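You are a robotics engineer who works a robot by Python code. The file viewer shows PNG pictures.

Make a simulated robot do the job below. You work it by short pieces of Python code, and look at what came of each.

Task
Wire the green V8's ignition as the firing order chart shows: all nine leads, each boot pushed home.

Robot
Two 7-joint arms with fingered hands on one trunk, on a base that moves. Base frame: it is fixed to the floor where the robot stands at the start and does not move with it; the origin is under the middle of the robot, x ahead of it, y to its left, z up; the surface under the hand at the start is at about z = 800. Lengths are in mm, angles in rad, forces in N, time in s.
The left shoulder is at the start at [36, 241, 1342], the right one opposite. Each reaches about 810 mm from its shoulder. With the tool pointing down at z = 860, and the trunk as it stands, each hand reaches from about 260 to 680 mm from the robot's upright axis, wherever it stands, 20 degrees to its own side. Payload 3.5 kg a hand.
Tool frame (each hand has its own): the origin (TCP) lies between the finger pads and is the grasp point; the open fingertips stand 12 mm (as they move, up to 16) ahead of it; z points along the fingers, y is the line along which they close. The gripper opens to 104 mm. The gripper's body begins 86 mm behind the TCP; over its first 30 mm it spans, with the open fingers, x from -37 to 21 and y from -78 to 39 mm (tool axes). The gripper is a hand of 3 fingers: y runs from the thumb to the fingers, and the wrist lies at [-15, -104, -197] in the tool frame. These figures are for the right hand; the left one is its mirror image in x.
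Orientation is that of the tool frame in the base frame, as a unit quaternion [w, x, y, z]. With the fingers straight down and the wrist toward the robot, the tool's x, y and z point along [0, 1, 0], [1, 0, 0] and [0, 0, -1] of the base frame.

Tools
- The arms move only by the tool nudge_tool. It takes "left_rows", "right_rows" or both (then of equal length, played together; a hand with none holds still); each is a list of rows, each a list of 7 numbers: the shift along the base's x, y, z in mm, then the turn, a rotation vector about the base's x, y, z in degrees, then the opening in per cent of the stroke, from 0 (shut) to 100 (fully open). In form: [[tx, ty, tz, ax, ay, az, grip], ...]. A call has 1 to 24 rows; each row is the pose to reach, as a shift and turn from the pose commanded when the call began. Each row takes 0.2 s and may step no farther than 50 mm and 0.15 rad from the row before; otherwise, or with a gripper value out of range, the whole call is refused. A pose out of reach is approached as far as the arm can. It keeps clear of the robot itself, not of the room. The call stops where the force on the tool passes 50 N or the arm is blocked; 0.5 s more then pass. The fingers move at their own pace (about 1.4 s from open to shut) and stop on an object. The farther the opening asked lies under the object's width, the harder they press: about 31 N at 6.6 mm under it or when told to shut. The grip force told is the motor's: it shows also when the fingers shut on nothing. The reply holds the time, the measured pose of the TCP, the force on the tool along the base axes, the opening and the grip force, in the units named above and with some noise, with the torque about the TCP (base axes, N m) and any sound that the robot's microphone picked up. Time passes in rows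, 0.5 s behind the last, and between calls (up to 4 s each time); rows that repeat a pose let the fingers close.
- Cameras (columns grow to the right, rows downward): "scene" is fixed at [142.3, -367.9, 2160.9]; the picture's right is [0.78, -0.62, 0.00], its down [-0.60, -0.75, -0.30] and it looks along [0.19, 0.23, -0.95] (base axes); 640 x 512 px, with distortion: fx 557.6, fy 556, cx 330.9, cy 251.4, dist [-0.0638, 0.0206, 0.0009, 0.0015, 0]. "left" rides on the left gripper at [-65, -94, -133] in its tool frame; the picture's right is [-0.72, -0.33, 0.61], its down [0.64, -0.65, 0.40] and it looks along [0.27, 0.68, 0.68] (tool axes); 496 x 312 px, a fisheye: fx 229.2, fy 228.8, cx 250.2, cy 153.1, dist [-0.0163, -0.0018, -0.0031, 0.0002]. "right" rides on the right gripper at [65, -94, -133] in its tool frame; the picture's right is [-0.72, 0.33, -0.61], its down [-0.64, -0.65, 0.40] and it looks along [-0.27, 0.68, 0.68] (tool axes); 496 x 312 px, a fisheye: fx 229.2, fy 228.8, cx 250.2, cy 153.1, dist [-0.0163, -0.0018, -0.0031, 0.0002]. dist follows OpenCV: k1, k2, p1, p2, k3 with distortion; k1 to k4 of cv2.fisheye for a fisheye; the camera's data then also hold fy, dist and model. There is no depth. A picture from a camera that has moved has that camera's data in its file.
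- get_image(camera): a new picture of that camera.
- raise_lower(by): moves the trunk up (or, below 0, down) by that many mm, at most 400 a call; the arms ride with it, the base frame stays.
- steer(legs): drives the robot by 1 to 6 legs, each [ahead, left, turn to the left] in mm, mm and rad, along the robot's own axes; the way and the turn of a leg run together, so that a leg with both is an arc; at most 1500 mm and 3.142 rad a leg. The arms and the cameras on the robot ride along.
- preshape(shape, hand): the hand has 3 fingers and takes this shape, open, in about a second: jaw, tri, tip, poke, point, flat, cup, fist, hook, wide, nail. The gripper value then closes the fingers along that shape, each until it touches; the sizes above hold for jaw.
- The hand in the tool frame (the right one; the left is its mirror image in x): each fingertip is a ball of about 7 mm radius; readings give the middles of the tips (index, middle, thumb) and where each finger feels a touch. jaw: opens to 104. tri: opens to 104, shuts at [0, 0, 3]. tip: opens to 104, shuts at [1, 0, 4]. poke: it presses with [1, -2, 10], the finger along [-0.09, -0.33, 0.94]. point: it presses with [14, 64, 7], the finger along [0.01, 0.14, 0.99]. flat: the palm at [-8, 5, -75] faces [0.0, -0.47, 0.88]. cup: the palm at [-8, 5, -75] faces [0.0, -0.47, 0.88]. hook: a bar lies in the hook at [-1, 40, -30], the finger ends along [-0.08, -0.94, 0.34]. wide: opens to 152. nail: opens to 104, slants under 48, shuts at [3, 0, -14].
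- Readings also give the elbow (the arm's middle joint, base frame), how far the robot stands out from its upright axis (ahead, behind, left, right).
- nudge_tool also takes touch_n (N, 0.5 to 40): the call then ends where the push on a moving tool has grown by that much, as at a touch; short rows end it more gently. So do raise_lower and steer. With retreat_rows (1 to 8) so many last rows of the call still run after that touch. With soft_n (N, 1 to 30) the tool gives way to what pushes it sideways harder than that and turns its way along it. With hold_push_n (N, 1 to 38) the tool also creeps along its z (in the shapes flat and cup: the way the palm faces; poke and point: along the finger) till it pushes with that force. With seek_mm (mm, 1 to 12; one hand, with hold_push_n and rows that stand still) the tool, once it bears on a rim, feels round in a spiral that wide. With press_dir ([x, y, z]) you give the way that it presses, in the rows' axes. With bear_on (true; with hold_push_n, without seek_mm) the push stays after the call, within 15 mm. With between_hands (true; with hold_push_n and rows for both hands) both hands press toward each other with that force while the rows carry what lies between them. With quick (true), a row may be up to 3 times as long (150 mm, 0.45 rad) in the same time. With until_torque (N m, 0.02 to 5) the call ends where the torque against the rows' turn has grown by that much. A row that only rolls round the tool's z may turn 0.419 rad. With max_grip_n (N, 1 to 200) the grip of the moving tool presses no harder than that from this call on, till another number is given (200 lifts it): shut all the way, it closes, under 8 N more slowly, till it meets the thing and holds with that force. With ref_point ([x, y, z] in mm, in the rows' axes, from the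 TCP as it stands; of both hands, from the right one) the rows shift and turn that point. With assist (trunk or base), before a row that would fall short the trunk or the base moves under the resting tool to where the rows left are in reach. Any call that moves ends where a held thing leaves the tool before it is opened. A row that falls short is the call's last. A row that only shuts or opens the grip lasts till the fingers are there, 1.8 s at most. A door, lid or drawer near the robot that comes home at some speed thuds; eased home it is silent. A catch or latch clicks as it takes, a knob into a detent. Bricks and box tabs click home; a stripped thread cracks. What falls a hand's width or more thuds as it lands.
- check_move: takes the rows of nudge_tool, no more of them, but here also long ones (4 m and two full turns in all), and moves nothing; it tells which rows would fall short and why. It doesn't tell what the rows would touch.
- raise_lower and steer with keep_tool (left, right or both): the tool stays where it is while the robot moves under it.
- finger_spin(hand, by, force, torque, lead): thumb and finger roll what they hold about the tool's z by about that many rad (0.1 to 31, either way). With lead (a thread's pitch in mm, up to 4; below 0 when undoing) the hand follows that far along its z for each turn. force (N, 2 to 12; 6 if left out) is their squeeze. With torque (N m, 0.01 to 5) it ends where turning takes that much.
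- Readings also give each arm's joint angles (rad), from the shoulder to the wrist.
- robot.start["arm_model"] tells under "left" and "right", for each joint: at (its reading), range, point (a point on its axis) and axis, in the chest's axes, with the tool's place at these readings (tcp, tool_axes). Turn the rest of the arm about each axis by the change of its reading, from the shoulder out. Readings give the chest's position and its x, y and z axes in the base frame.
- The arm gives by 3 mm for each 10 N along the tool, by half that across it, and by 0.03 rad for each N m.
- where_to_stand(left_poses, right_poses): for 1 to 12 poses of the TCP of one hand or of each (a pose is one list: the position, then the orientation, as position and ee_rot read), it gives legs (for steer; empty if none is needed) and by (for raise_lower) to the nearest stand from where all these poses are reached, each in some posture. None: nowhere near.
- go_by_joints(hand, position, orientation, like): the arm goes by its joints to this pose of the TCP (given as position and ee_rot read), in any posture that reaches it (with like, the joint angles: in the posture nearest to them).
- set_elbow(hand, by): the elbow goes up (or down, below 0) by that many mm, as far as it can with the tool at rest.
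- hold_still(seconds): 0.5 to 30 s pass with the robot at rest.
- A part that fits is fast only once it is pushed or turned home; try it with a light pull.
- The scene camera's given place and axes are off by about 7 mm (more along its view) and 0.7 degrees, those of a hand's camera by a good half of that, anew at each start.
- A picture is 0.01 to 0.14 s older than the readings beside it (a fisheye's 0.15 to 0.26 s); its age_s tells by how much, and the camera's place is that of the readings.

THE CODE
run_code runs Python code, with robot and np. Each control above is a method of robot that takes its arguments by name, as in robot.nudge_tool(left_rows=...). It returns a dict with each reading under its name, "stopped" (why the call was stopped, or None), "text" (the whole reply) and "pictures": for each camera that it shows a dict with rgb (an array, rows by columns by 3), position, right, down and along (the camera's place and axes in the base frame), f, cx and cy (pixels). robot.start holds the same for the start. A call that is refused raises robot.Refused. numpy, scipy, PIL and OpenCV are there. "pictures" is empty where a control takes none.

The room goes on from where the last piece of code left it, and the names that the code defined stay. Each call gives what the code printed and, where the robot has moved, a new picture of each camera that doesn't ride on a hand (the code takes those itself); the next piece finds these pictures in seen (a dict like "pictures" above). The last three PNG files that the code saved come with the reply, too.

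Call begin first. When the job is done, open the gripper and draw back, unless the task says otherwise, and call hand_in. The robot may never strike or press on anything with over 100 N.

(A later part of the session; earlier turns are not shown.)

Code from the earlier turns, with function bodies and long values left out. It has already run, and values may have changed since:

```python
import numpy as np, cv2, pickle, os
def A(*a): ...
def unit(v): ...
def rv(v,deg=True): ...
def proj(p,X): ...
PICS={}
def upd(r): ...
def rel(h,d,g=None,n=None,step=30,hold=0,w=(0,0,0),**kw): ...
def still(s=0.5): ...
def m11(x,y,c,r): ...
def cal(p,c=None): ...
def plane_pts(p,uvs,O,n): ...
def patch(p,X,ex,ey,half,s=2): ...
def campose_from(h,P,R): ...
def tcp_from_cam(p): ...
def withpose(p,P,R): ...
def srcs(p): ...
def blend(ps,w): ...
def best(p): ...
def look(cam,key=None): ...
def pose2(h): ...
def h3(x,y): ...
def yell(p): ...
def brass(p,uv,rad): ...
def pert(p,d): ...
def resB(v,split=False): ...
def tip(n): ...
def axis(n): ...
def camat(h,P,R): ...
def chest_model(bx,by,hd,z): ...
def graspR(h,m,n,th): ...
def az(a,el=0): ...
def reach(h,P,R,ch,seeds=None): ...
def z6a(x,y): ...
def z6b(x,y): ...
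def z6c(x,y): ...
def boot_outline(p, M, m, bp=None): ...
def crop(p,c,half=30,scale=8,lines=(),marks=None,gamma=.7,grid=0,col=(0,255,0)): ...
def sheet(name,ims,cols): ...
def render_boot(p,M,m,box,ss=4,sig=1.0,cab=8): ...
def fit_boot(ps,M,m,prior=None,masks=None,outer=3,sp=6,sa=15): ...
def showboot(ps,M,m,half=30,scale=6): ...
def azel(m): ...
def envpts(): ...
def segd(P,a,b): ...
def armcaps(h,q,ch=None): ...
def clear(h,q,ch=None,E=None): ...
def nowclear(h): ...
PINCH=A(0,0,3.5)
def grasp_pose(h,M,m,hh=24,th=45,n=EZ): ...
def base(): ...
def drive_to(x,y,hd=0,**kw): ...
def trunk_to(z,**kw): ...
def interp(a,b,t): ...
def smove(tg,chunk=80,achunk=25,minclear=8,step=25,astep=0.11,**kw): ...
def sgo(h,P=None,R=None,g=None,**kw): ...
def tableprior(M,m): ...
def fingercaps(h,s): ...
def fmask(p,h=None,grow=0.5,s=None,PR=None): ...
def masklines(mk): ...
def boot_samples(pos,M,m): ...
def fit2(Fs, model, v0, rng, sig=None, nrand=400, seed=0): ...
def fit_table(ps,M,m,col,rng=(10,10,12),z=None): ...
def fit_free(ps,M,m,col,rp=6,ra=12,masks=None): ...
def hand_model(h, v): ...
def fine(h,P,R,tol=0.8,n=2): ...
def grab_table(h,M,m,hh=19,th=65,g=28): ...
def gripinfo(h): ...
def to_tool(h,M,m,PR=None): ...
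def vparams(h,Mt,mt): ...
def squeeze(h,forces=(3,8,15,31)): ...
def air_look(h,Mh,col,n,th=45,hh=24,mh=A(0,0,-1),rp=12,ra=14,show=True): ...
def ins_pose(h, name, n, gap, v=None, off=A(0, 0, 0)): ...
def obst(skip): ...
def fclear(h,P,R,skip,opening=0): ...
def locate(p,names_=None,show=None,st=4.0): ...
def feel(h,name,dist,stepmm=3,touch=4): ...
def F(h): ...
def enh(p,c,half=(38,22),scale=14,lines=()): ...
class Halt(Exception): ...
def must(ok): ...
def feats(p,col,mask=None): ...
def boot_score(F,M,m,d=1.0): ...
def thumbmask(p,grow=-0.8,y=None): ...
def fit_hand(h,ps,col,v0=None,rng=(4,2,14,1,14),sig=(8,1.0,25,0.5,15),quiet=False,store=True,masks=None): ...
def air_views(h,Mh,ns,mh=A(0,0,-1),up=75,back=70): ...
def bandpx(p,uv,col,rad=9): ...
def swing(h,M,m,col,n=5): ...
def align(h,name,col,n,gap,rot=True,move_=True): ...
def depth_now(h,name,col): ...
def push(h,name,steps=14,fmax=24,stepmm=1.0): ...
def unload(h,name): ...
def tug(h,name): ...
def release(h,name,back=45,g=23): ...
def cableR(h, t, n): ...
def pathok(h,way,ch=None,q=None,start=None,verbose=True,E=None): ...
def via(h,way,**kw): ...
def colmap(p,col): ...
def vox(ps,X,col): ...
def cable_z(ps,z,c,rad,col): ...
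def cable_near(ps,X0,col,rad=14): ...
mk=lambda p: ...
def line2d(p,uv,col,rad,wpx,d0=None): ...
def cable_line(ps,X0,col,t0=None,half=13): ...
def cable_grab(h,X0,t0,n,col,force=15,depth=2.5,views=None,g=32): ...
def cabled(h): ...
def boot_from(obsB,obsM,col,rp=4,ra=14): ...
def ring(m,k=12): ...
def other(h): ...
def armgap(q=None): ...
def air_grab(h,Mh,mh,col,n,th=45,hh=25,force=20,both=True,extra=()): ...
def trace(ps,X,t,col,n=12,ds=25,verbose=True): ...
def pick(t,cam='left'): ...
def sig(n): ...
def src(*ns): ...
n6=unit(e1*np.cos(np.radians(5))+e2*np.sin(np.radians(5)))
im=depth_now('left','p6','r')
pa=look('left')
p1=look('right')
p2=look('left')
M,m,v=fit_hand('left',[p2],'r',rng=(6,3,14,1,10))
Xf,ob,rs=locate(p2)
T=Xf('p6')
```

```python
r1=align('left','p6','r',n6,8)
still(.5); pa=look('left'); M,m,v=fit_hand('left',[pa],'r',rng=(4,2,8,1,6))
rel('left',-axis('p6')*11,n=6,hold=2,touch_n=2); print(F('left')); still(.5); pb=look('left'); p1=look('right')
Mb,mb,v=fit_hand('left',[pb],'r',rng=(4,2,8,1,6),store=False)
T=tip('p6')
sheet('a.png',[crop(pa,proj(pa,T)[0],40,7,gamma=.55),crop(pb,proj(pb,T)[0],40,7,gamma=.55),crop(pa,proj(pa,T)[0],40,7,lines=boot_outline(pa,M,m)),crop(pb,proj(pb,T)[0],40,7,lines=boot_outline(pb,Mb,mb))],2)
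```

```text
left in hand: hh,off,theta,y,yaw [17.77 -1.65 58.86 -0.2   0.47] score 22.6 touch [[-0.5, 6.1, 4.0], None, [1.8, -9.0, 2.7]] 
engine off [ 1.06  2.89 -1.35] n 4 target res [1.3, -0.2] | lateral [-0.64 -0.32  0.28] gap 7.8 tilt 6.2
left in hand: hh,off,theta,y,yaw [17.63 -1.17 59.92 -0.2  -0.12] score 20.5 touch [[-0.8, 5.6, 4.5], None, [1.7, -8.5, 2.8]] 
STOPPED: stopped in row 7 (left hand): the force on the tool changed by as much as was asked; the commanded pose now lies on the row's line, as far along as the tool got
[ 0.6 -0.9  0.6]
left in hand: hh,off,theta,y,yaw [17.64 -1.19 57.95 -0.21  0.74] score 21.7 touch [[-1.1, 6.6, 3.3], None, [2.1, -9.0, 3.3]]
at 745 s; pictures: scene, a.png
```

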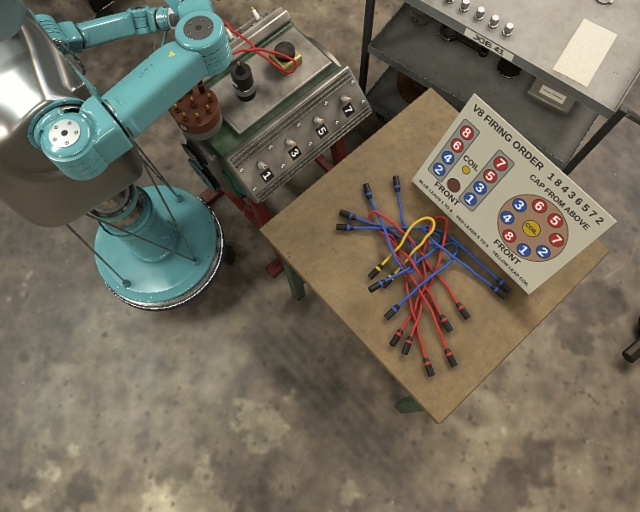

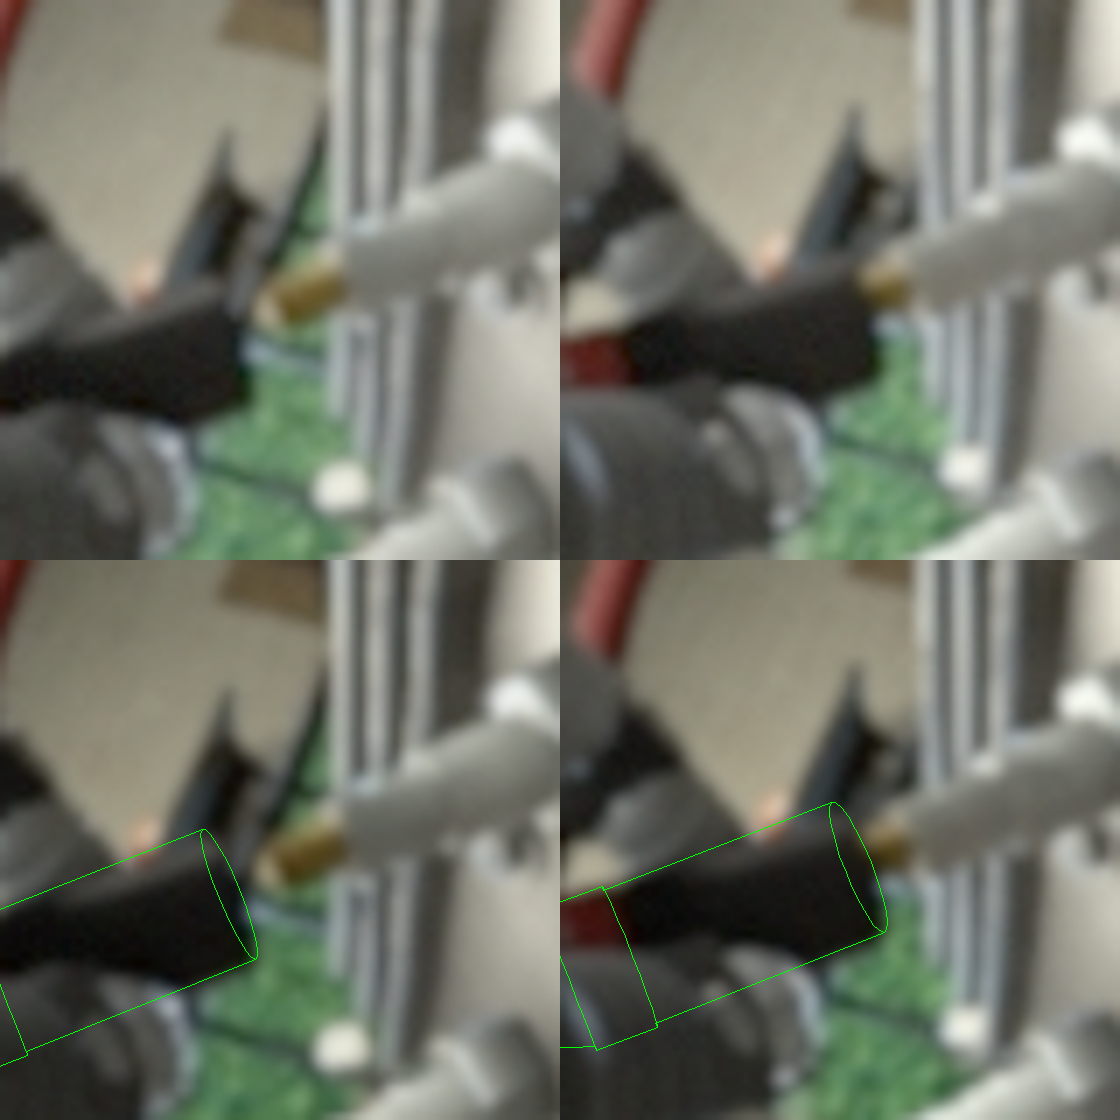

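```python
rel('left',A(.55,-.59,.59)*1.8,hold=3); print(F('left')); still(.5); pa=look('left')
P0=pose2('left')[0]
r=upd(robot.nudge_tool(left_rows=[[0,0,0,0,0,0,0]]*10,hold_push_n=5,seek_mm=2.5,press_dir=list(map(float,-axis('p6')))))
print(r['text'][:400]); d=pose2('left')[0]-P0; print('went',-d@axis('p6'),d-axis('p6')*(d@axis('p6')),F('left'))
still(.5); pb=look('left'); Mb,mb,v=fit_hand('left',[pb],'r',rng=(4,2,8,1,6),store=False)
sheet('a.png',[crop(pa,proj(pa,T)[0],40,7,gamma=.55),crop(pb,proj(pb,T)[0],40,7,gamma=.55)],2)
```

```text
[-0.12 -0.16 -0.26]
time_s: 755.8
left_position: [563.8, 663.5, 851.6]
left_ee_rot: [0.313, 0.794, 0.229, 0.468]
left_contact_force: [0.5, 1.5, 1.7]
left_mean force: [0.39, 1.26, 2.82]
left_wrist_torque: [0.02, -0.01, -0.02]
left_grip_width: 6.4
left_grip_force: 20.0
left_shape: tip
left_fingertips: [[-1.5, 8.4, 3.9], [9.0, -2.7, -58.6], [3.0, -11.9, 2.1]]
left_touch: [[-1.1, 6.6, 3.8], -, [2.9, -8.7, 2.7]]
left_join
went 14.003315222921785 [ 0.16 -1.54  1.55] [0.39 1.26 2.82]
left in hand: hh,off,theta,y,yaw [16.58 -1.72 57.51 -0.38 -3.04] score 20.9 touch [[0.1, 5.9, 4.0], None, [3.5, -8.5, 2.8]]
at 757 s; pictures: scene, a.png
```

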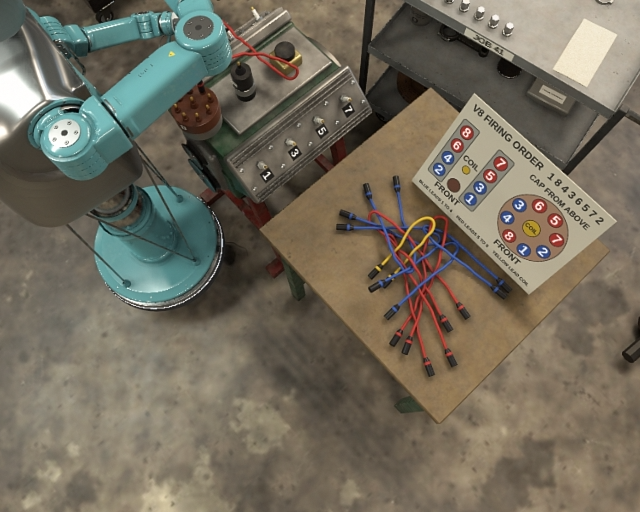

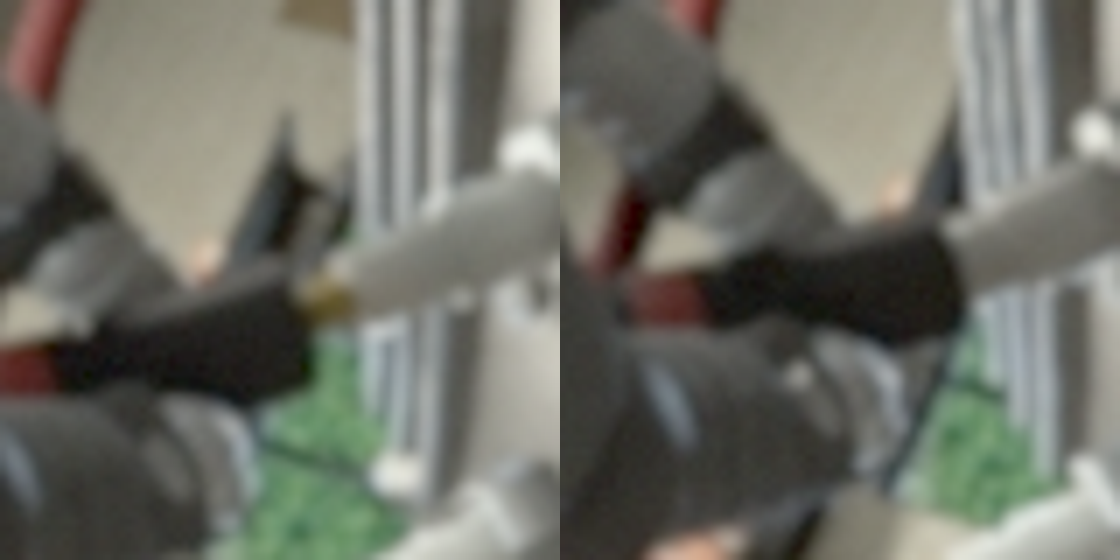

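```python
print({k:v for k,v in r.items() if k not in robot.start and k!='text'}, r['stopped'])
push('left','p6',steps=12,fmax=20)
im=depth_now('left','p6','r'); sheet('a.png',[im],1)
```

```text
{'left_mean force': [0.39, 1.26, 2.82], 'left_touch': [[-1.1, 6.6, 3.8], None, [2.9, -8.7, 2.7]], 'right_mean force': [0.0, -0.04, 0.0], "left joints allow a turn about the tool's z of": [4.887, -0.698], 'the left tool went since the first touch': [1.2, -5.3, -1.9], 'stopped in row 10 (left hand)': 'it sank and bears again, or is held from two sides; the commanded pose is now the measured one'} stopped in row 10 (left hand): it sank and bears again, or is held from two sides; the commanded pose is now the measured one
 1 went 0.3 Fax 2.9 Flat [ 1.5 -0.3  0.4]  w 6.4 19.7 [[-1.0, 5.7, 2.9], None, [3.0, -8.8, 3.2]]
 2 went 0.4 Fax 6.1 Flat [-0.3 -0.7  0.7]  w 6.4 19.7 [[-1.6, 5.5, 4.6], None, [3.6, -8.6, 3.4]]
 3 went 0.8 Fax 7.3 Flat [ 0.2 -0.1  0.1]  w 6.4 19.8 [[-1.1, 5.5, 4.8], None, [4.1, -9.2, 2.9]]
 4 went 1.5 Fax 9.0 Flat [-0.2 -0.9  0.8]  w 6.4 20.1 [[-1.0, 5.7, 4.1], None, [4.3, -8.5, 1.0]]
 5 went 1.4 Fax 8.7 Flat [-0.1 -1.   1. ]  w 6.4 20.5 [[-1.5, 5.9, 3.5], None, [3.6, -8.2, 2.0]]
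 6 went 2.2 Fax 10.9 Flat [-0.2 -1.2  1.2]  w 6.2 20.0 [[-0.5, 6.3, 4.2], None, [5.3, -7.9, 1.4]]
 7 went 2.5 Fax 11.5 Flat [-0.  -0.9  0.9]  w 6.2 20.2 [[-0.9, 6.4, 4.1], None, [5.0, -8.6, 2.7]]
 8 went 2.8 Fax 12.6 Flat [-1.  -1.3  1.2]  w 6.2 20.4 [[-1.4, 5.3, 4.0], None, [5.5, -7.9, 2.4]]
 9 went 3.3 Fax 13.8 Flat [-0.8 -1.7  1.7]  w 6.2 19.9 [[-0.9, 6.1, 3.8], None, [5.2, -8.3, 1.7]]
10 went 4.0 Fax 14.6 Flat [-0.7 -0.8  0.7]  w 6.2 20.2 [[0.8, 6.3, 4.0], None, [5.9, -7.5, 2.1]]
11 went 4.8 Fax 14.8 Flat [-0.8 -0.  -0. ]  w 6.2 19.8 [[0.3, 6.5, 4.4], None, [6.3, -7.5, 1.9]]
12 went 5.0 Fax 15.1 Flat [-0.6  0.4 -0.4]  w 6.2 19.7 [[1.0, 6.0, 4.4], None, [5.8, -8.3, 2.5]]
left in hand: hh,off,theta,y,yaw [11.82 -1.8  53.95 -0.15 -0.98] score 19.2 touch [[0.0, 6.6, 4.2], None, [5.5, -8.1, 1.8]] 
engine off [ 2.27 -1.67 -0.27] n 1 | lateral [ 2.14 -0.12  0.26] gap -10.6 tilt 6.4 F [-0.86, 11.08, 10.77]
at 766 s; pictures: scene, a.png
```

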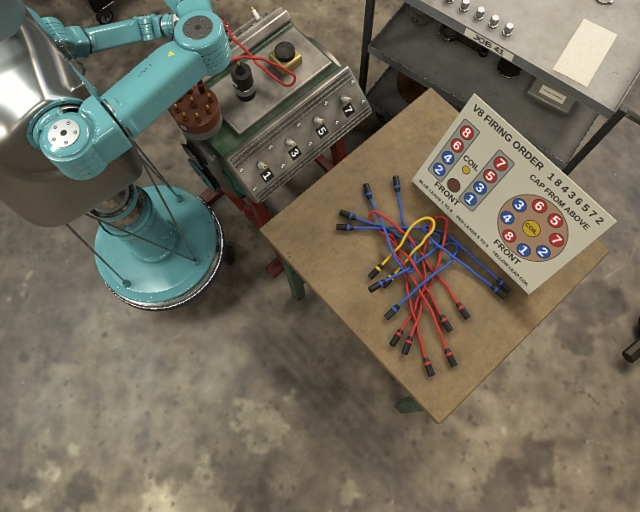

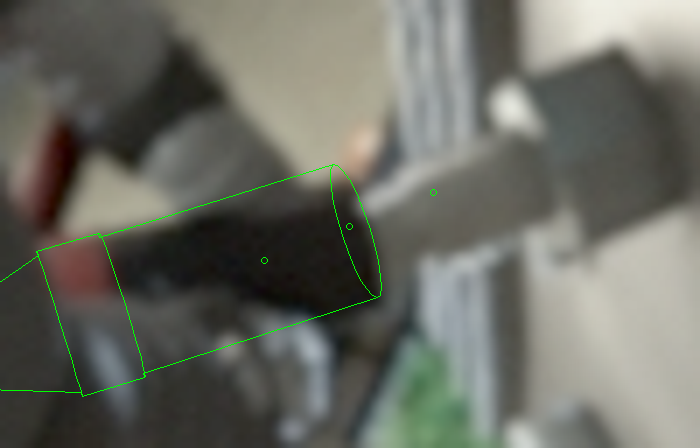

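```python
code14='''
def Fax(h,name):
    f=F(h); a=axis(name); return float(f@a),f-a*(f@a)
def setload(h,name,f0,it=5,tol=1.2):
    for i in range(it):
        f,_=Fax(h,name)
        if abs(f-f0)<tol: break
        rel(h,axis(name)*np.clip((f-f0)*0.38,-2,4),hold=2)
    return Fax(h,name)
def boot_now(h,name,col,rng=(4,2,8,1,6)):
    still(.5); p=look(h); M,m,v=fit_hand(h,[p],col,rng=rng,sig=(6,1.2,10,0.5,4),quiet=True)
    w=np.degrees(np.cross(m,-axis(name))); T=tip(name); ax=axis(name)
    im=crop(p,proj(p,M)[0],(45,32),6,lines=boot_outline(p,M,m)+[proj(p,np.array([M-ax*30,M+ax*30]))],gamma=.6)
    print('  hold',v.round(1),'tilt',w.round(1),'%.1f'%np.linalg.norm(w),'gap %.1f'%((M-T)@ax),'F %.1f'%Fax(h,name)[0],Fax(h,name)[1].round(1))
    return M,m,w,im
def pivot(h,X,w,d=(0,0,0),hold=2,**kw):
    P=pose2(h)[0]; dp=(rv(w)@(P-X)+X-P)+A(d)
    return rel(h,dp,w=w,hold=hold,**kw)
'''
exec(code14); open('lib14.py','w').write(code14)
print(setload('left','p6',2))
M,m,w,im1=boot_now('left','p6','r')
pivot('left',M,w)
M,m,w,im2=boot_now('left','p6','r')
sheet('a.png',[im1,im2],2)
```

```text
(1.2404401109641074, array([ 2.02, -0.57,  0.7 ]))
  hold [14.9 -2.2 54.5 -0.3 -1.3] tilt [-1.4  3.6 -3.6] 5.3 gap -13.2 F 1.8 [ 2.7 -0.7  0.9]
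  hold [15.1 -1.3 55.3 -0.   0. ] tilt [ 1.5 -0.4  0.5] 1.6 gap -11.8 F 1.7 [ 0.2 -1.2  1.2]
at 771 s; pictures: scene, a.png
```

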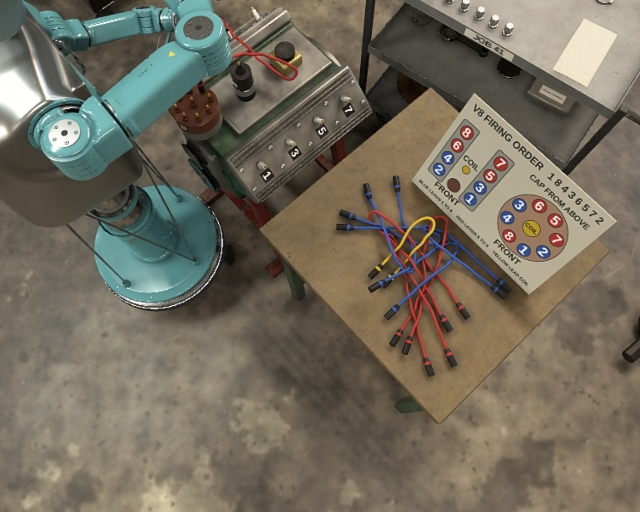

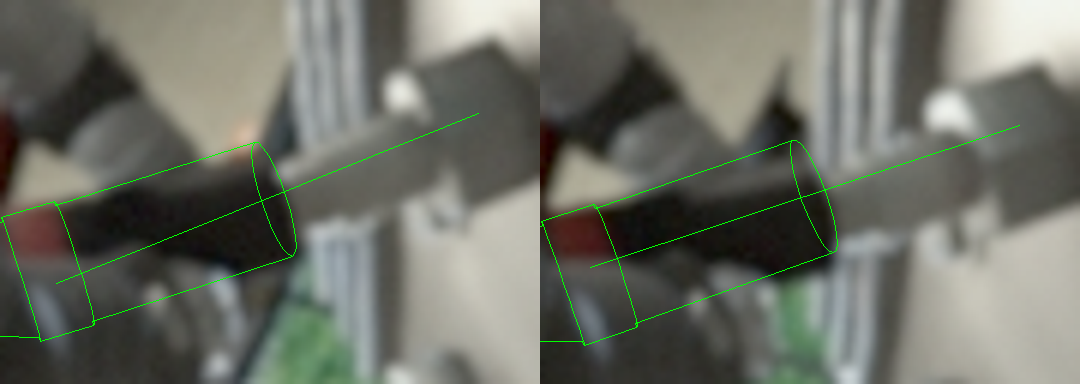

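```python
pa=look('left'); P0=pose2('left')[0]; ax=axis('p6')
for i in range(5):
    r=rel('left',-ax*1.0,hold=2); f,fl=Fax('left','p6'); d=pose2('left')[0]-P0
    print(i,'went %.1f'%(-d@ax),(d-ax*(d@ax)).round(1),'F %.1f'%f,fl.round(1),r.get('heard',''))
    if f>9: break
M,m,w,im2=boot_now('left','p6','r'); pb=look('left')
sheet('a.png',[crop(p,proj(p,tip('p6'))[0],(45,32),6,gamma=.5) for p in (pa,pb)]+[im2],2)
```

```text
0 went 0.4 [ 0.2 -0.2  0.3] F 2.8 [-0.4 -0.8  0.7] 
1 went 0.5 [ 0.1 -0.1  0.1] F 4.2 [-0.2 -0.4  0.4] 
2 went 1.2 [-0.2 -0.6  0.6] F 5.8 [ 0.7 -0.8  0.9] 
3 went 1.2 [-0.2 -0.6  0.6] F 5.9 [ 0.7 -0.5  0.6] 
4 went 1.4 [-0.2 -0.8  0.8] F 6.9 [-0.6 -0.3  0.2] 
  hold [14.8 -1.  59.5  0.   0.2] tilt [ 1.9 -3.2  3.3] 5.0 gap -13.2 F 6.7 [-0.  -0.1  0.1]
at 775 s; pictures: scene, a.png
```

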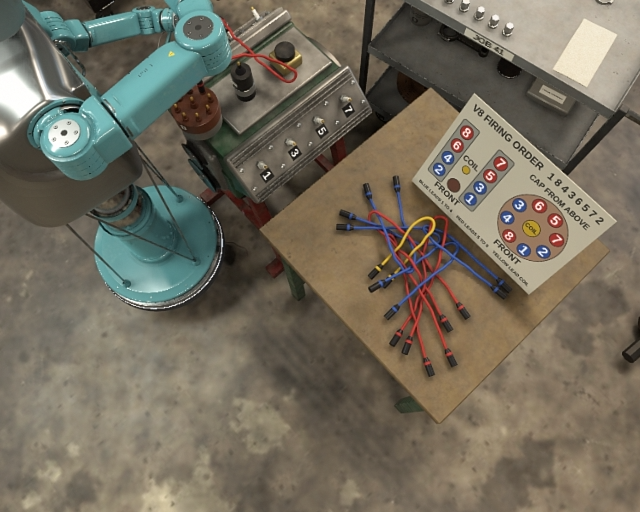

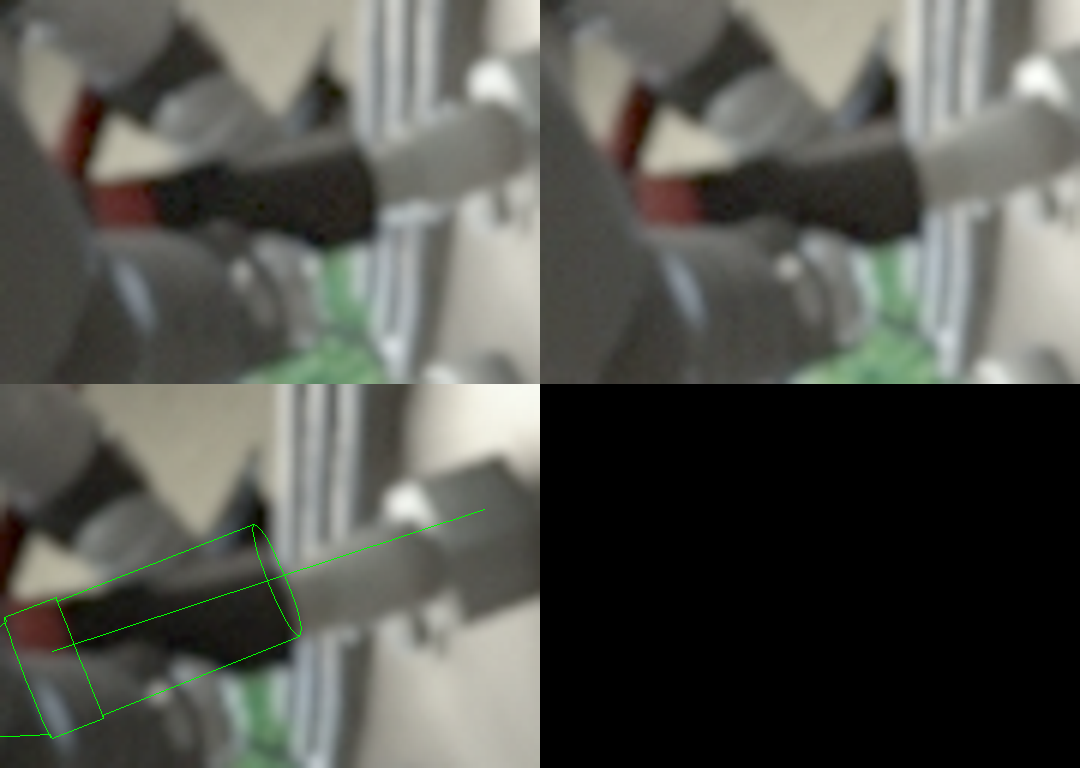

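```python
print(setload('left','p6',2.5))
P,R=pose2('left'); Mt,mt=hand_model('left',A(15,-1.3,53,0,-5.5)); M=P+R@Mt; m=R@mt
w=np.degrees(np.cross(m,-ax)); print(w)
pivot('left',M,w); print(Fax('left','p6'))
still(.5); pa=look('left'); P0=pose2('left')[0]
for i in range(7):
    r=rel('left',-ax*1.0,hold=2); f,fl=Fax('left','p6'); d=pose2('left')[0]-P0
    print(i,'went %.1f'%(-d@ax),(d-ax*(d@ax)).round(1),'F %.1f'%f,fl.round(1),r.get('heard',''))
    if f>10: break
still(.5); pb=look('left'); gripinfo('left')
def axim(p,name):
    T=tip(name); a=axis(name)
    return crop(p,proj(p,T-a*5)[0],(45,32),6,gamma=.5,lines=[proj(p,np.array([T-a*35,T+a*35]))])
sheet('a.png',[axim(p,'p6') for p in (pa,pb)],2)
```

```text
(2.88338198179124, array([ 0.87, -1.19,  1.25]))
[-4.21  0.74 -1.03]
(3.4577702600366633, array([-0.77, -0.45,  0.39]))
0 went 0.6 [ 0.1 -0.2  0.2] F 5.5 [-0.3 -1.2  1.1] 
1 went 0.9 [-0.5 -0.  -0. ] F 6.4 [ 0.1 -0.6  0.6] 
2 went 2.2 [-1.1  0.1 -0.2] F 6.6 [ 0.4 -0.3  0.3] 
3 went 2.4 [-0.4  0.1 -0.1] F 8.5 [-0.3 -0.7  0.7] 
4 went 1.6 [-0.4 -0.2  0.2] F 9.4 [ 0.9 -0.9  0.9] 
5 went 2.2 [-0.4 -0.3  0.3] F 10.6 [ 0.4 -0.7  0.7] 
left w 6.1 gf 20.0 tips [[-1.5, 8.4, 3.9], [9.0, -2.7, -58.6], [5.5, -11.7, 2.5]] touch [[0.0, 6.8, 3.7], None, [6.2, -8.1, 2.2]]
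at 783 s; pictures: scene, a.png
```

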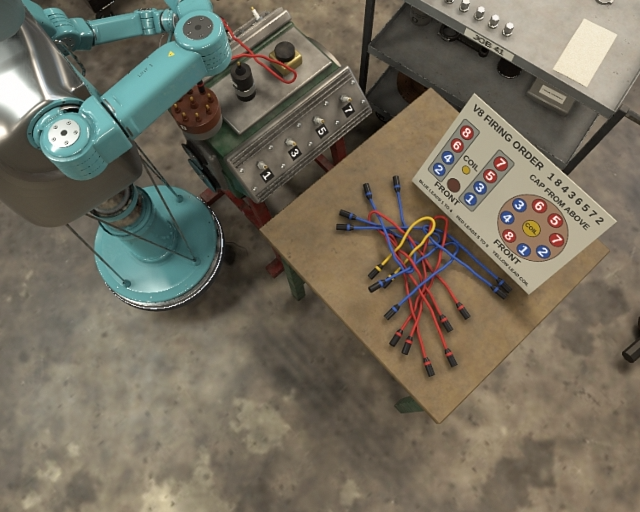

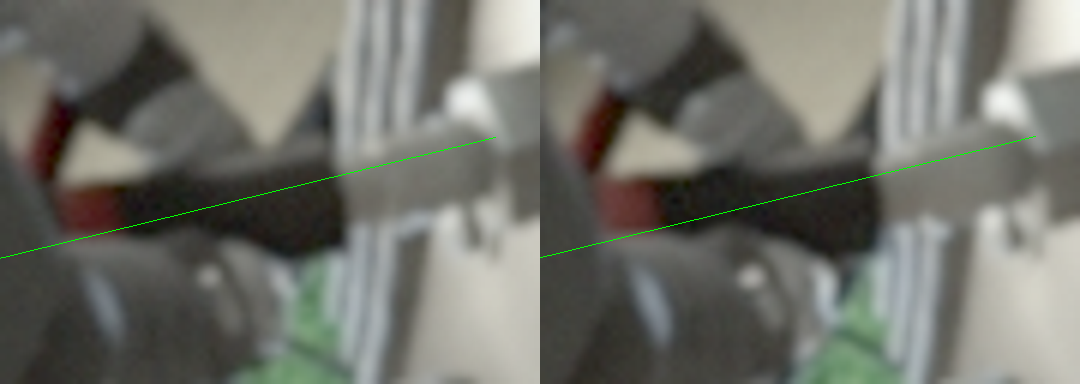

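```python
print(setload('left','p6',3))
def ruler(p,name,half=(40,26),scale=7,s=(10,5,0,-5,-10,-15,-20,-25,-30),loc=True):
    T=tip(name); a=axis(name)
    if loc:
        Xf,ob,rs=locate(p); T=Xf(name); print(name,(T-tip(name)).round(1),rs,'dist %.0f'%np.linalg.norm(T-p['position']),'view %.0f'%np.degrees(np.arccos(unit(p['position']-T)@a)))
    l=unit(np.cross(a,T-p['position']))
    L=[proj(p,np.array([T+a*k+l*7,T+a*k+l*(11 if k%10==0 else 9)])) for k in s]+[proj(p,np.array([T+a*k-l*7,T+a*k-l*(11 if k%10==0 else 9)])) for k in s]
    return crop(p,proj(p,T-a*8)[0],half,scale,lines=L,gamma=.7,marks=[proj(p,T)[0]])
keys=[k for k in PICS if PICS[k]['cam']!='scene']
def nearest(name,k=3,lo=60,hi=120):
    out=[]
    for key in keys:
        p=PICS[key]; T=tip(name); d=np.linalg.norm(T-p['position']); uv=proj(p,T)[0]; va=np.degrees(np.arccos(unit(p['position']-T)@axis(name)))
        if 40<uv[0]<456 and 30<uv[1]<282 and lo<va<hi and not fmask(p,grow=8)[int(uv[1]),int(uv[0])] and (T-p['position'])@p['along']>0: out.append((round(d),key))
    return sorted(out,key=lambda t:t[0])[:k]
print(len(keys),nearest('p4'),nearest('c5'),nearest('c6'),nearest('c3'))
sheet('a.png',[ruler(pb,'p4',half=(55,40),scale=5),ruler(pb,'p6',half=(55,40),scale=5)],2)
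```

```text
(3.6863930792475674, array([ 0.92, -0.21,  0.27]))
176 [(100, 'p187'), (100, 'p188'), (101, 'p186')] [(177, 'p116'), (180, 'p99'), (180, 'p115')] [(185, 'p115'), (189, 'p94'), (189, 'p95')] [(166, 'p117'), (169, 'p116'), (172, 'p115')]
p4 [ 2.2 -1.2 -0.3] {'p4': [-0.0, -0.0]} dist 104 view 79
p6 [ 2.2 -1.2 -0.3] {'p4': [-0.0, -0.0]} dist 174 view 83
at 786 s; pictures: scene, a.png
```

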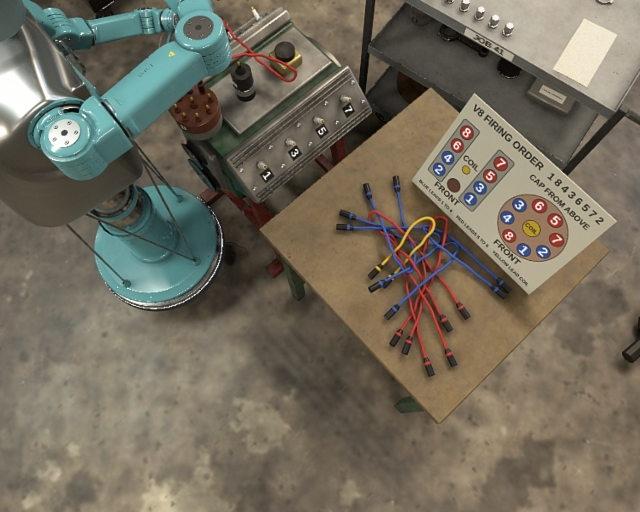

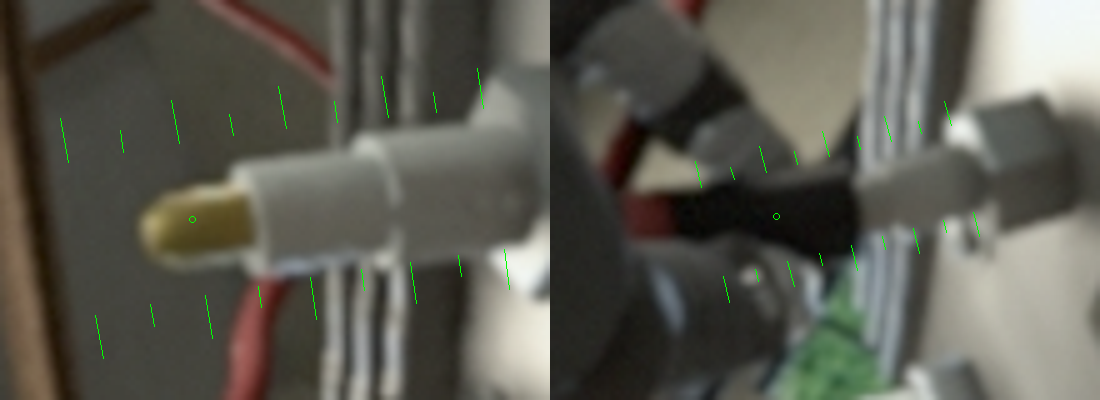

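```python
setload('left','p6',1.5)
rel('left',(0,0,0),g=15,hold=2,max_grip_n=200); gripinfo('left'); print(F('left'))
still(.5); pa=look('left')
rel('left',ax*22,n=6,hold=1,touch_n=4); print(F('left')); gripinfo('left')
still(.5); pb=look('left'); p1=look('right')
sheet('a.png',[crop(p,proj(p,tip('p6')+ax*10)[0],(55,40),5,gamma=.6) for p in (pa,pb)]+[crop(p1,proj(p1,tip('p6')+ax*10)[0],(34,25),8)],2)
```

```text
left w 17.7 gf 0.0 tips [[-1.4, 15.5, 4.3], [8.4, -4.0, -48.2], [-0.6, -15.9, 3.4]] touch [None, None, [-2.0, -9.2, 3.3]]
[ 0.69  0.16 -0.04]
[ 0.3 -0.5 -2.9]
left w 13.2 gf 0.0 tips [[-0.5, 14.9, 5.0], [8.4, -4.0, -48.2], [-0.6, -15.9, 3.4]] touch [None, None, [-0.7, -9.0, 4.0]]
at 792 s; pictures: scene, a.png
```

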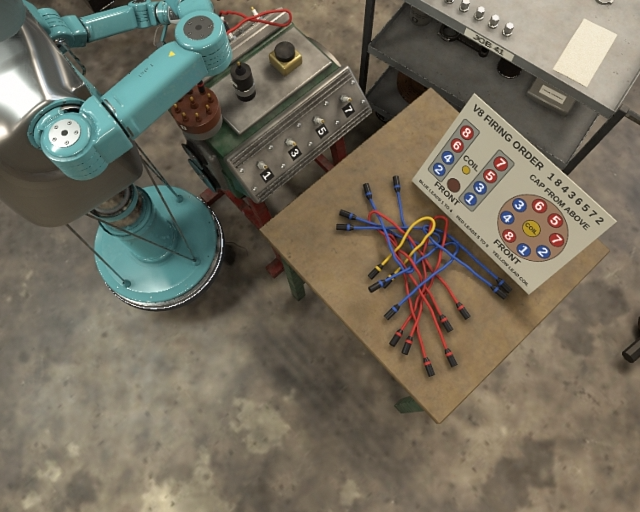

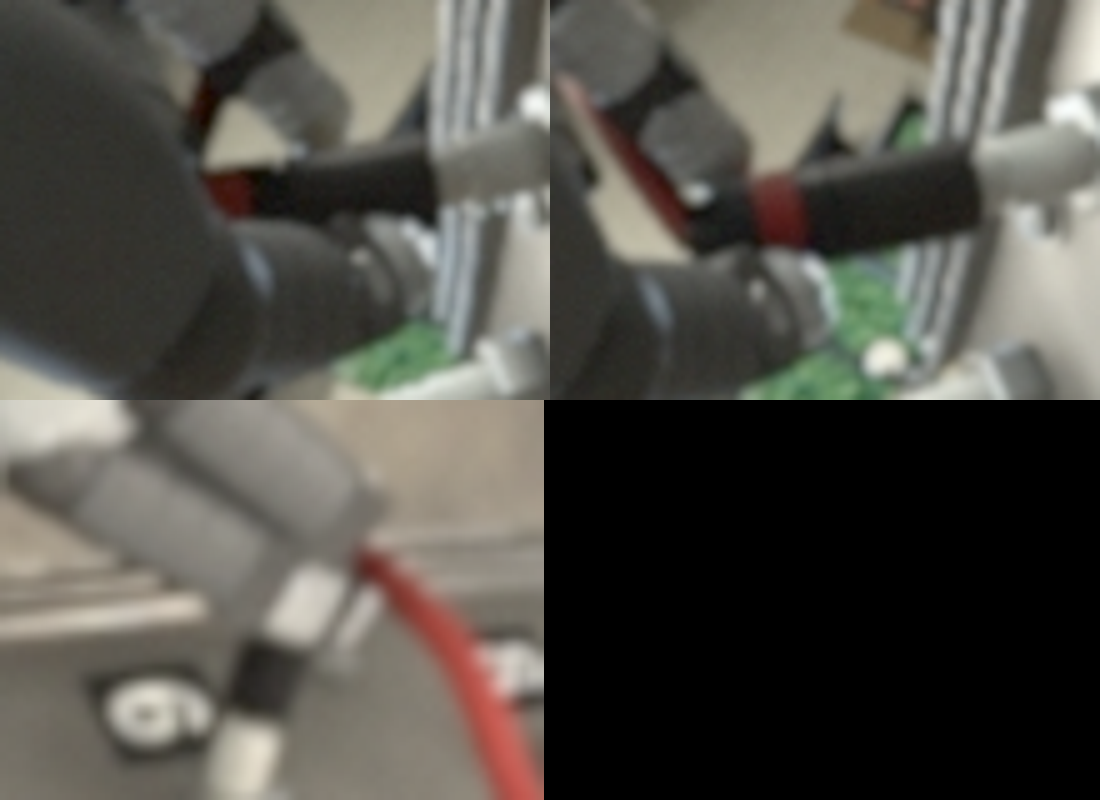

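```python
Xf,ob,rs=locate(pb); T=Xf('p6'); print(T-tip('p6'),rs)
M,m,s=fit_free([pb],T-ax*12.5,-ax,'r',rp=2,ra=4,masks=[thumbmask(pb)]); print(M-T,(M-T)@ax,np.degrees(np.arccos(-m@ax)),s)
print(vparams('left',*to_tool('left',M,m)), vparams('left',*to_tool('left',T-ax*12.5,-ax)),PINCH)
sheet('a.png',showboot([pb],M,m,45,6),1)
```

```text
[ 2.1  -1.05  0.82] {'p4': [-0.2, -0.0], 'p8': [0.8, 0.0]}
[ 3.15 -7.34 -9.95] -12.372213480954601 2.004969375954091 25.459756789808946
[37.06 -3.15 53.49 -1.39 -7.14] [37.15 -0.14 52.97 -1.   -5.2 ] [0.  0.  3.5]
at 792 s; pictures: a.png
```

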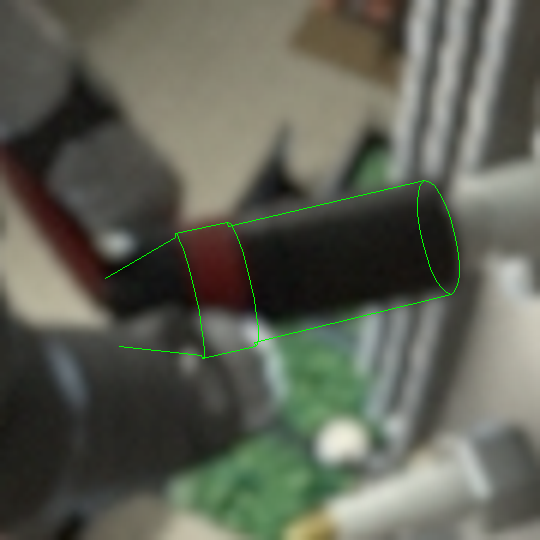

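```python
P,R=pose2('left'); nn=R@A(-np.cos(np.radians(53)),0,-np.sin(np.radians(53)))
rel('left',R[:,1]*-1.3+nn*-0.8+ax*1.5,hold=1)
squeeze('left',(6,20)); print(Fax('left','p6'))
code14b='''
def push2(h,name,steps=14,fmax=26,stepmm=1.0,verbose=True):
    ax=axis(name); P0=pose2(h)[0]
    for i in range(steps):
        r=rel(h,-ax*stepmm,hold=2); f,fl=Fax(h,name); d=pose2(h)[0]-P0
        if verbose: print('%2d went %.1f'%(i+1,-d@ax),(d-ax*(d@ax)).round(1),'F %.1f'%f,fl.round(1),r.get('heard',''),r[h+'_grip_width'],r[h+'_grip_force'],r[h+'_fingertips'][2])
        if r.get('heard'): return r['heard']
        if f>fmax or r['stopped']: break
    return None
'''
exec(code14b); open('lib14.py','a').write(code14b)
still(.5); pa=look('left')
print(push2('left','p6',steps=16,fmax=25))
still(.5); pb=look('left')
sheet('a.png',[crop(p,proj(p,tip('p6')+ax*5)[0],(55,40),5,gamma=.6) for p in (pa,pb)],2)
```

```text
6 left w 9.7 gf 6.3 tips [[-1.3, 11.6, 3.9], [7.5, -3.9, -52.7], [0.3, -14.7, 3.3]] touch [[-0.5, 8.0, 5.0], None, [0.4, -7.6, 4.5]]
20 left w 9.8 gf 20.0 tips [[-1.4, 11.9, 4.7], [8.0, -3.3, -57.7], [-0.4, -13.6, 3.2]] touch [[-2.2, 8.1, 5.1], None, [-0.4, -7.8, 4.1]]
(0.11139048939097528, array([-0.1 , -0.06,  0.05]))
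 1 went 0.1 [-0.1  0.1 -0.1] F 1.2 [ 0.5 -0.8  0.8]  9.5 20.4 [-0.3, -12.0, 2.8]
 2 went 0.7 [-0.4  0.4 -0.4] F 3.7 [-0.2 -0.5  0.5]  9.5 20.0 [-0.3, -12.0, 2.8]
 3 went 0.8 [-0.8  1.  -1.1] F 4.3 [-0.2 -1.   1. ]  9.7 19.8 [1.1, -12.5, 2.6]
 4 went 1.7 [-0.7  0.5 -0.6] F 6.0 [-0.2 -0.1  0. ]  9.7 20.1 [1.1, -12.5, 2.6]
 5 went 2.0 [-0.3 -0.2  0.2] F 7.9 [-1.  -0.8  0.7]  9.8 20.5 [1.1, -12.5, 2.6]
 6 went 2.6 [ 0.6  1.  -0.9] F 8.4 [-0.9 -1.3  1.2]  9.8 19.7 [1.1, -12.5, 2.6]
 7 went 2.6 [ 1.2  1.2 -1.1] F 9.1 [-1.  -0.8  0.8]  9.8 19.6 [1.1, -12.5, 2.6]
 8 went 2.6 [ 0.8  0.8 -0.7] F 9.6 [-0.6 -1.   1. ]  9.8 20.5 [2.2, -12.1, 3.2]
 9 went 3.8 [ 0.9  1.  -0.9] F 11.0 [-1.  -1.3  1.3]  9.7 19.4 [1.6, -12.0, 1.7]
10 went 3.7 [ 1.4  0.5 -0.4] F 11.5 [-1.5 -0.9  0.8]  9.7 19.9 [2.0, -11.3, 2.3]
11 went 4.5 [ 0.7  0.2 -0.1] F 12.8 [-1.1 -1.3  1.2]  9.7 19.9 [2.2, -10.5, 1.6]
12 went 5.4 [ 1.   0.6 -0.5] F 13.8 [-1.2 -1.3  1.2]  9.7 20.0 [2.2, -10.5, 1.6]
13 went 6.4 [-0.   0.2 -0.2] F 15.1 [-1.6 -1.3  1.2]  9.8 20.5 [3.9, -10.8, 1.7]
14 went 6.9 [ 0.5  0.6 -0.6] F 15.9 [-2.3 -1.6  1.4]  9.8 19.4 [3.9, -10.8, 1.7]
15 went 7.3 [ 0.   0.2 -0.2] F 16.3 [-2.8 -1.3  1.1]  9.8 19.8 [5.6, -10.7, 2.3]
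16 went 8.0 [-0.5  0.3 -0.3] F 16.9 [-2.4 -1.   0.9]  9.8 19.9 [5.6, -10.7, 2.3]
None
at 810 s; pictures: scene, a.png
```

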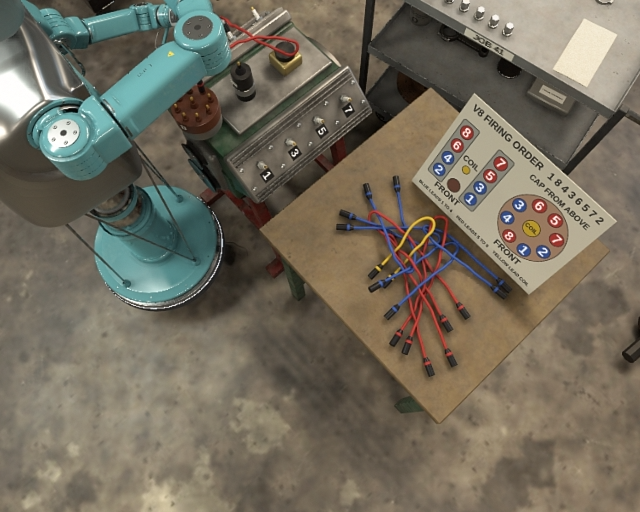

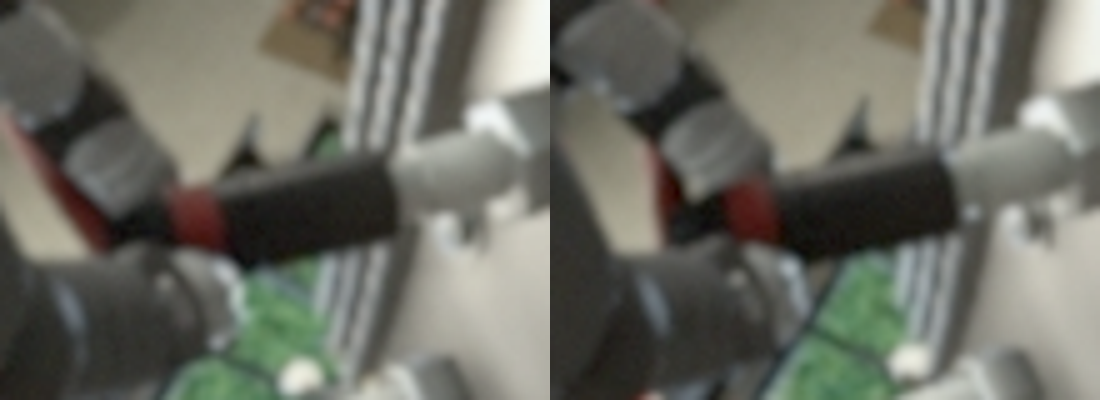

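```python
P0=pose2('left')[0]
for i in range(6):
    f,fl=Fax('left','p6')
    if np.linalg.norm(fl)<0.7: break
    r=rel('left',-unit(fl)*1.0,hold=3); f,fl=Fax('left','p6'); d=pose2('left')[0]-P0
    print('%2d went %.1f'%(i+1,-d@ax),(d-ax*(d@ax)).round(1),'F %.1f'%f,fl.round(1),r.get('heard',''),r['left_grip_width'],r['left_grip_force'],r['left_fingertips'])
    if r.get('heard'): break
still(.5); pb=look('left'); p1=look('right')
sheet('a.png',[crop(pb,proj(pb,tip('p6')+ax*5)[0],(55,40),5,gamma=.6),crop(p1,proj(p1,tip('p6')+ax*10)[0],(34,25),8)],2)
```

```text
1 went 0.1 [ 0.5 -0.5  0.5] F 15.6 [-3.1 -1.   0.8]  10.0 20.1 [[-0.6, 13.2, 4.3], [8.0, -3.3, -57.7], [5.6, -10.7, 2.3]]
 2 went 0.5 [0.7 0.  0. ] F 16.9 [-4.5 -1.3  1. ]  10.0 20.2 [[-0.6, 13.2, 4.3], [8.0, -3.3, -57.7], [5.6, -10.7, 2.3]]
 3 went 0.2 [ 0.7  0.8 -0.8] F 16.5 [-5.1 -1.7  1.3]  10.1 19.5 [[-0.6, 13.2, 4.3], [8.0, -3.3, -57.7], [4.6, -10.6, 2.0]]
 4 went 0.8 [ 1.4  0.9 -0.8] F 16.7 [-6.5 -1.9  1.5]  10.3 20.4 [[-0.6, 13.2, 4.3], [8.0, -3.3, -57.7], [4.6, -10.6, 2.0]]
 5 went 0.8 [ 1.8  0.4 -0.3] F 17.1 [-8.  -1.5  0.9]  10.1 19.6 [[-0.6, 13.2, 4.3], [8.0, -3.3, -57.7], [4.9, -11.0, 2.1]]
 6 went 0.3 [ 1.8  0.9 -0.8] F 17.3 [-9.2 -2.3  1.7]  10.1 19.8 [[-0.6, 13.2, 4.3], [8.0, -3.3, -57.7], [4.9, -9.9, 1.7]]
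at 816 s; pictures: scene, a.png
```

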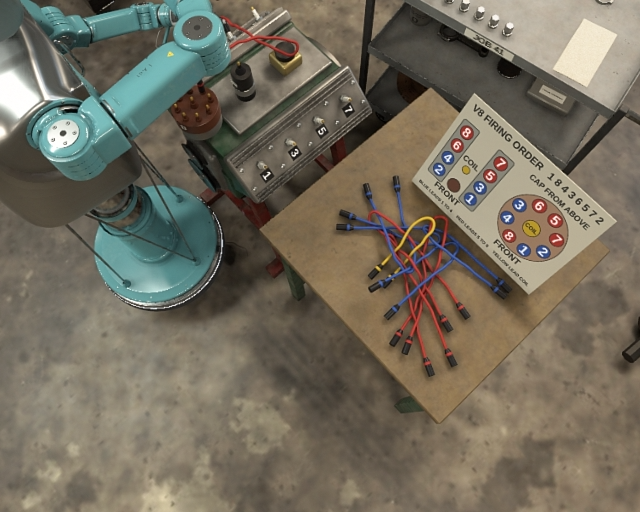

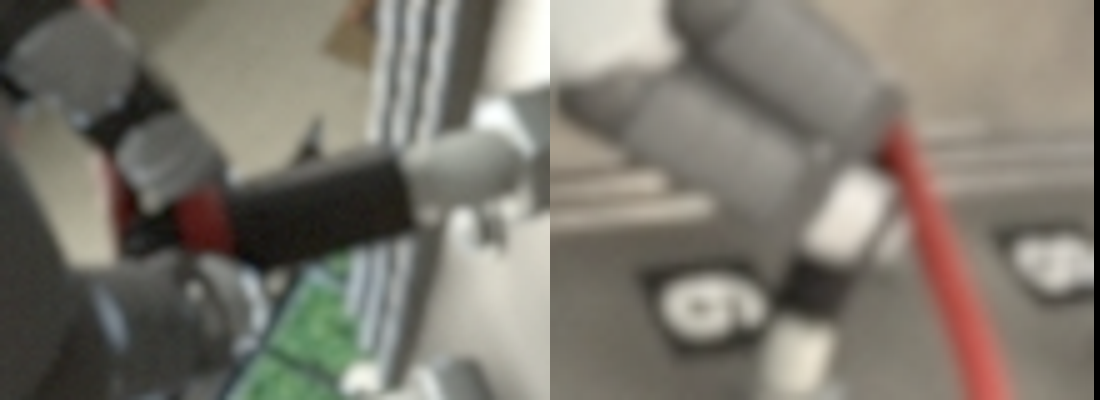

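```python
P0=pose2('left')[0]
for i in range(9):
    r=rel('left',A(-1,-.035,-.035)*(2.0 if i<3 else 1.0),hold=3); f,fl=Fax('left','p6'); d=pose2('left')[0]-P0
    print('%2d went %.1f'%(i+1,-d@ax),(d-ax*(d@ax)).round(1),'F %.1f'%f,fl.round(1),r.get('heard',''),r['left_grip_width'],r['left_grip_force'],r['left_fingertips'])
    if r.get('heard') or fl[0]>1.0: break
still(.5); pb=look('left'); p1=look('right')
sheet('a.png',[crop(pb,proj(pb,tip('p6')+ax*5)[0],(55,40),5,gamma=.6),crop(p1,proj(p1,tip('p6')+ax*10)[0],(34,25),8)],2)
```

```text
1 went -0.1 [-0.  -0.3  0.3] F 17.0 [-7.2 -2.2  1.7]  10.1 20.1 [[-0.6, 13.2, 4.3], [8.0, -3.3, -57.7], [4.9, -9.9, 1.7]]
 2 went 0.2 [-0.2 -0.5  0.5] F 15.7 [-4.  -0.9  0.7]  10.1 19.8 [[-0.6, 13.2, 4.3], [8.0, -3.3, -57.7], [4.9, -9.9, 1.7]]
 3 went 0.9 [-2.6 -0.4  0.2] F 14.8 [-1.5 -1.7  1.6]  10.1 20.1 [[-0.6, 13.2, 4.3], [8.0, -3.3, -57.7], [4.9, -9.9, 1.7]]
 4 went 2.5 [-3.1 -0.3  0.1] F 11.9 [-1.3 -2.   1.9] snap 10.1 20.5 [[-0.6, 13.2, 4.3], [8.0, -3.3, -57.7], [4.9, -9.9, 1.7]]
at 820 s; pictures: scene, a.png
```

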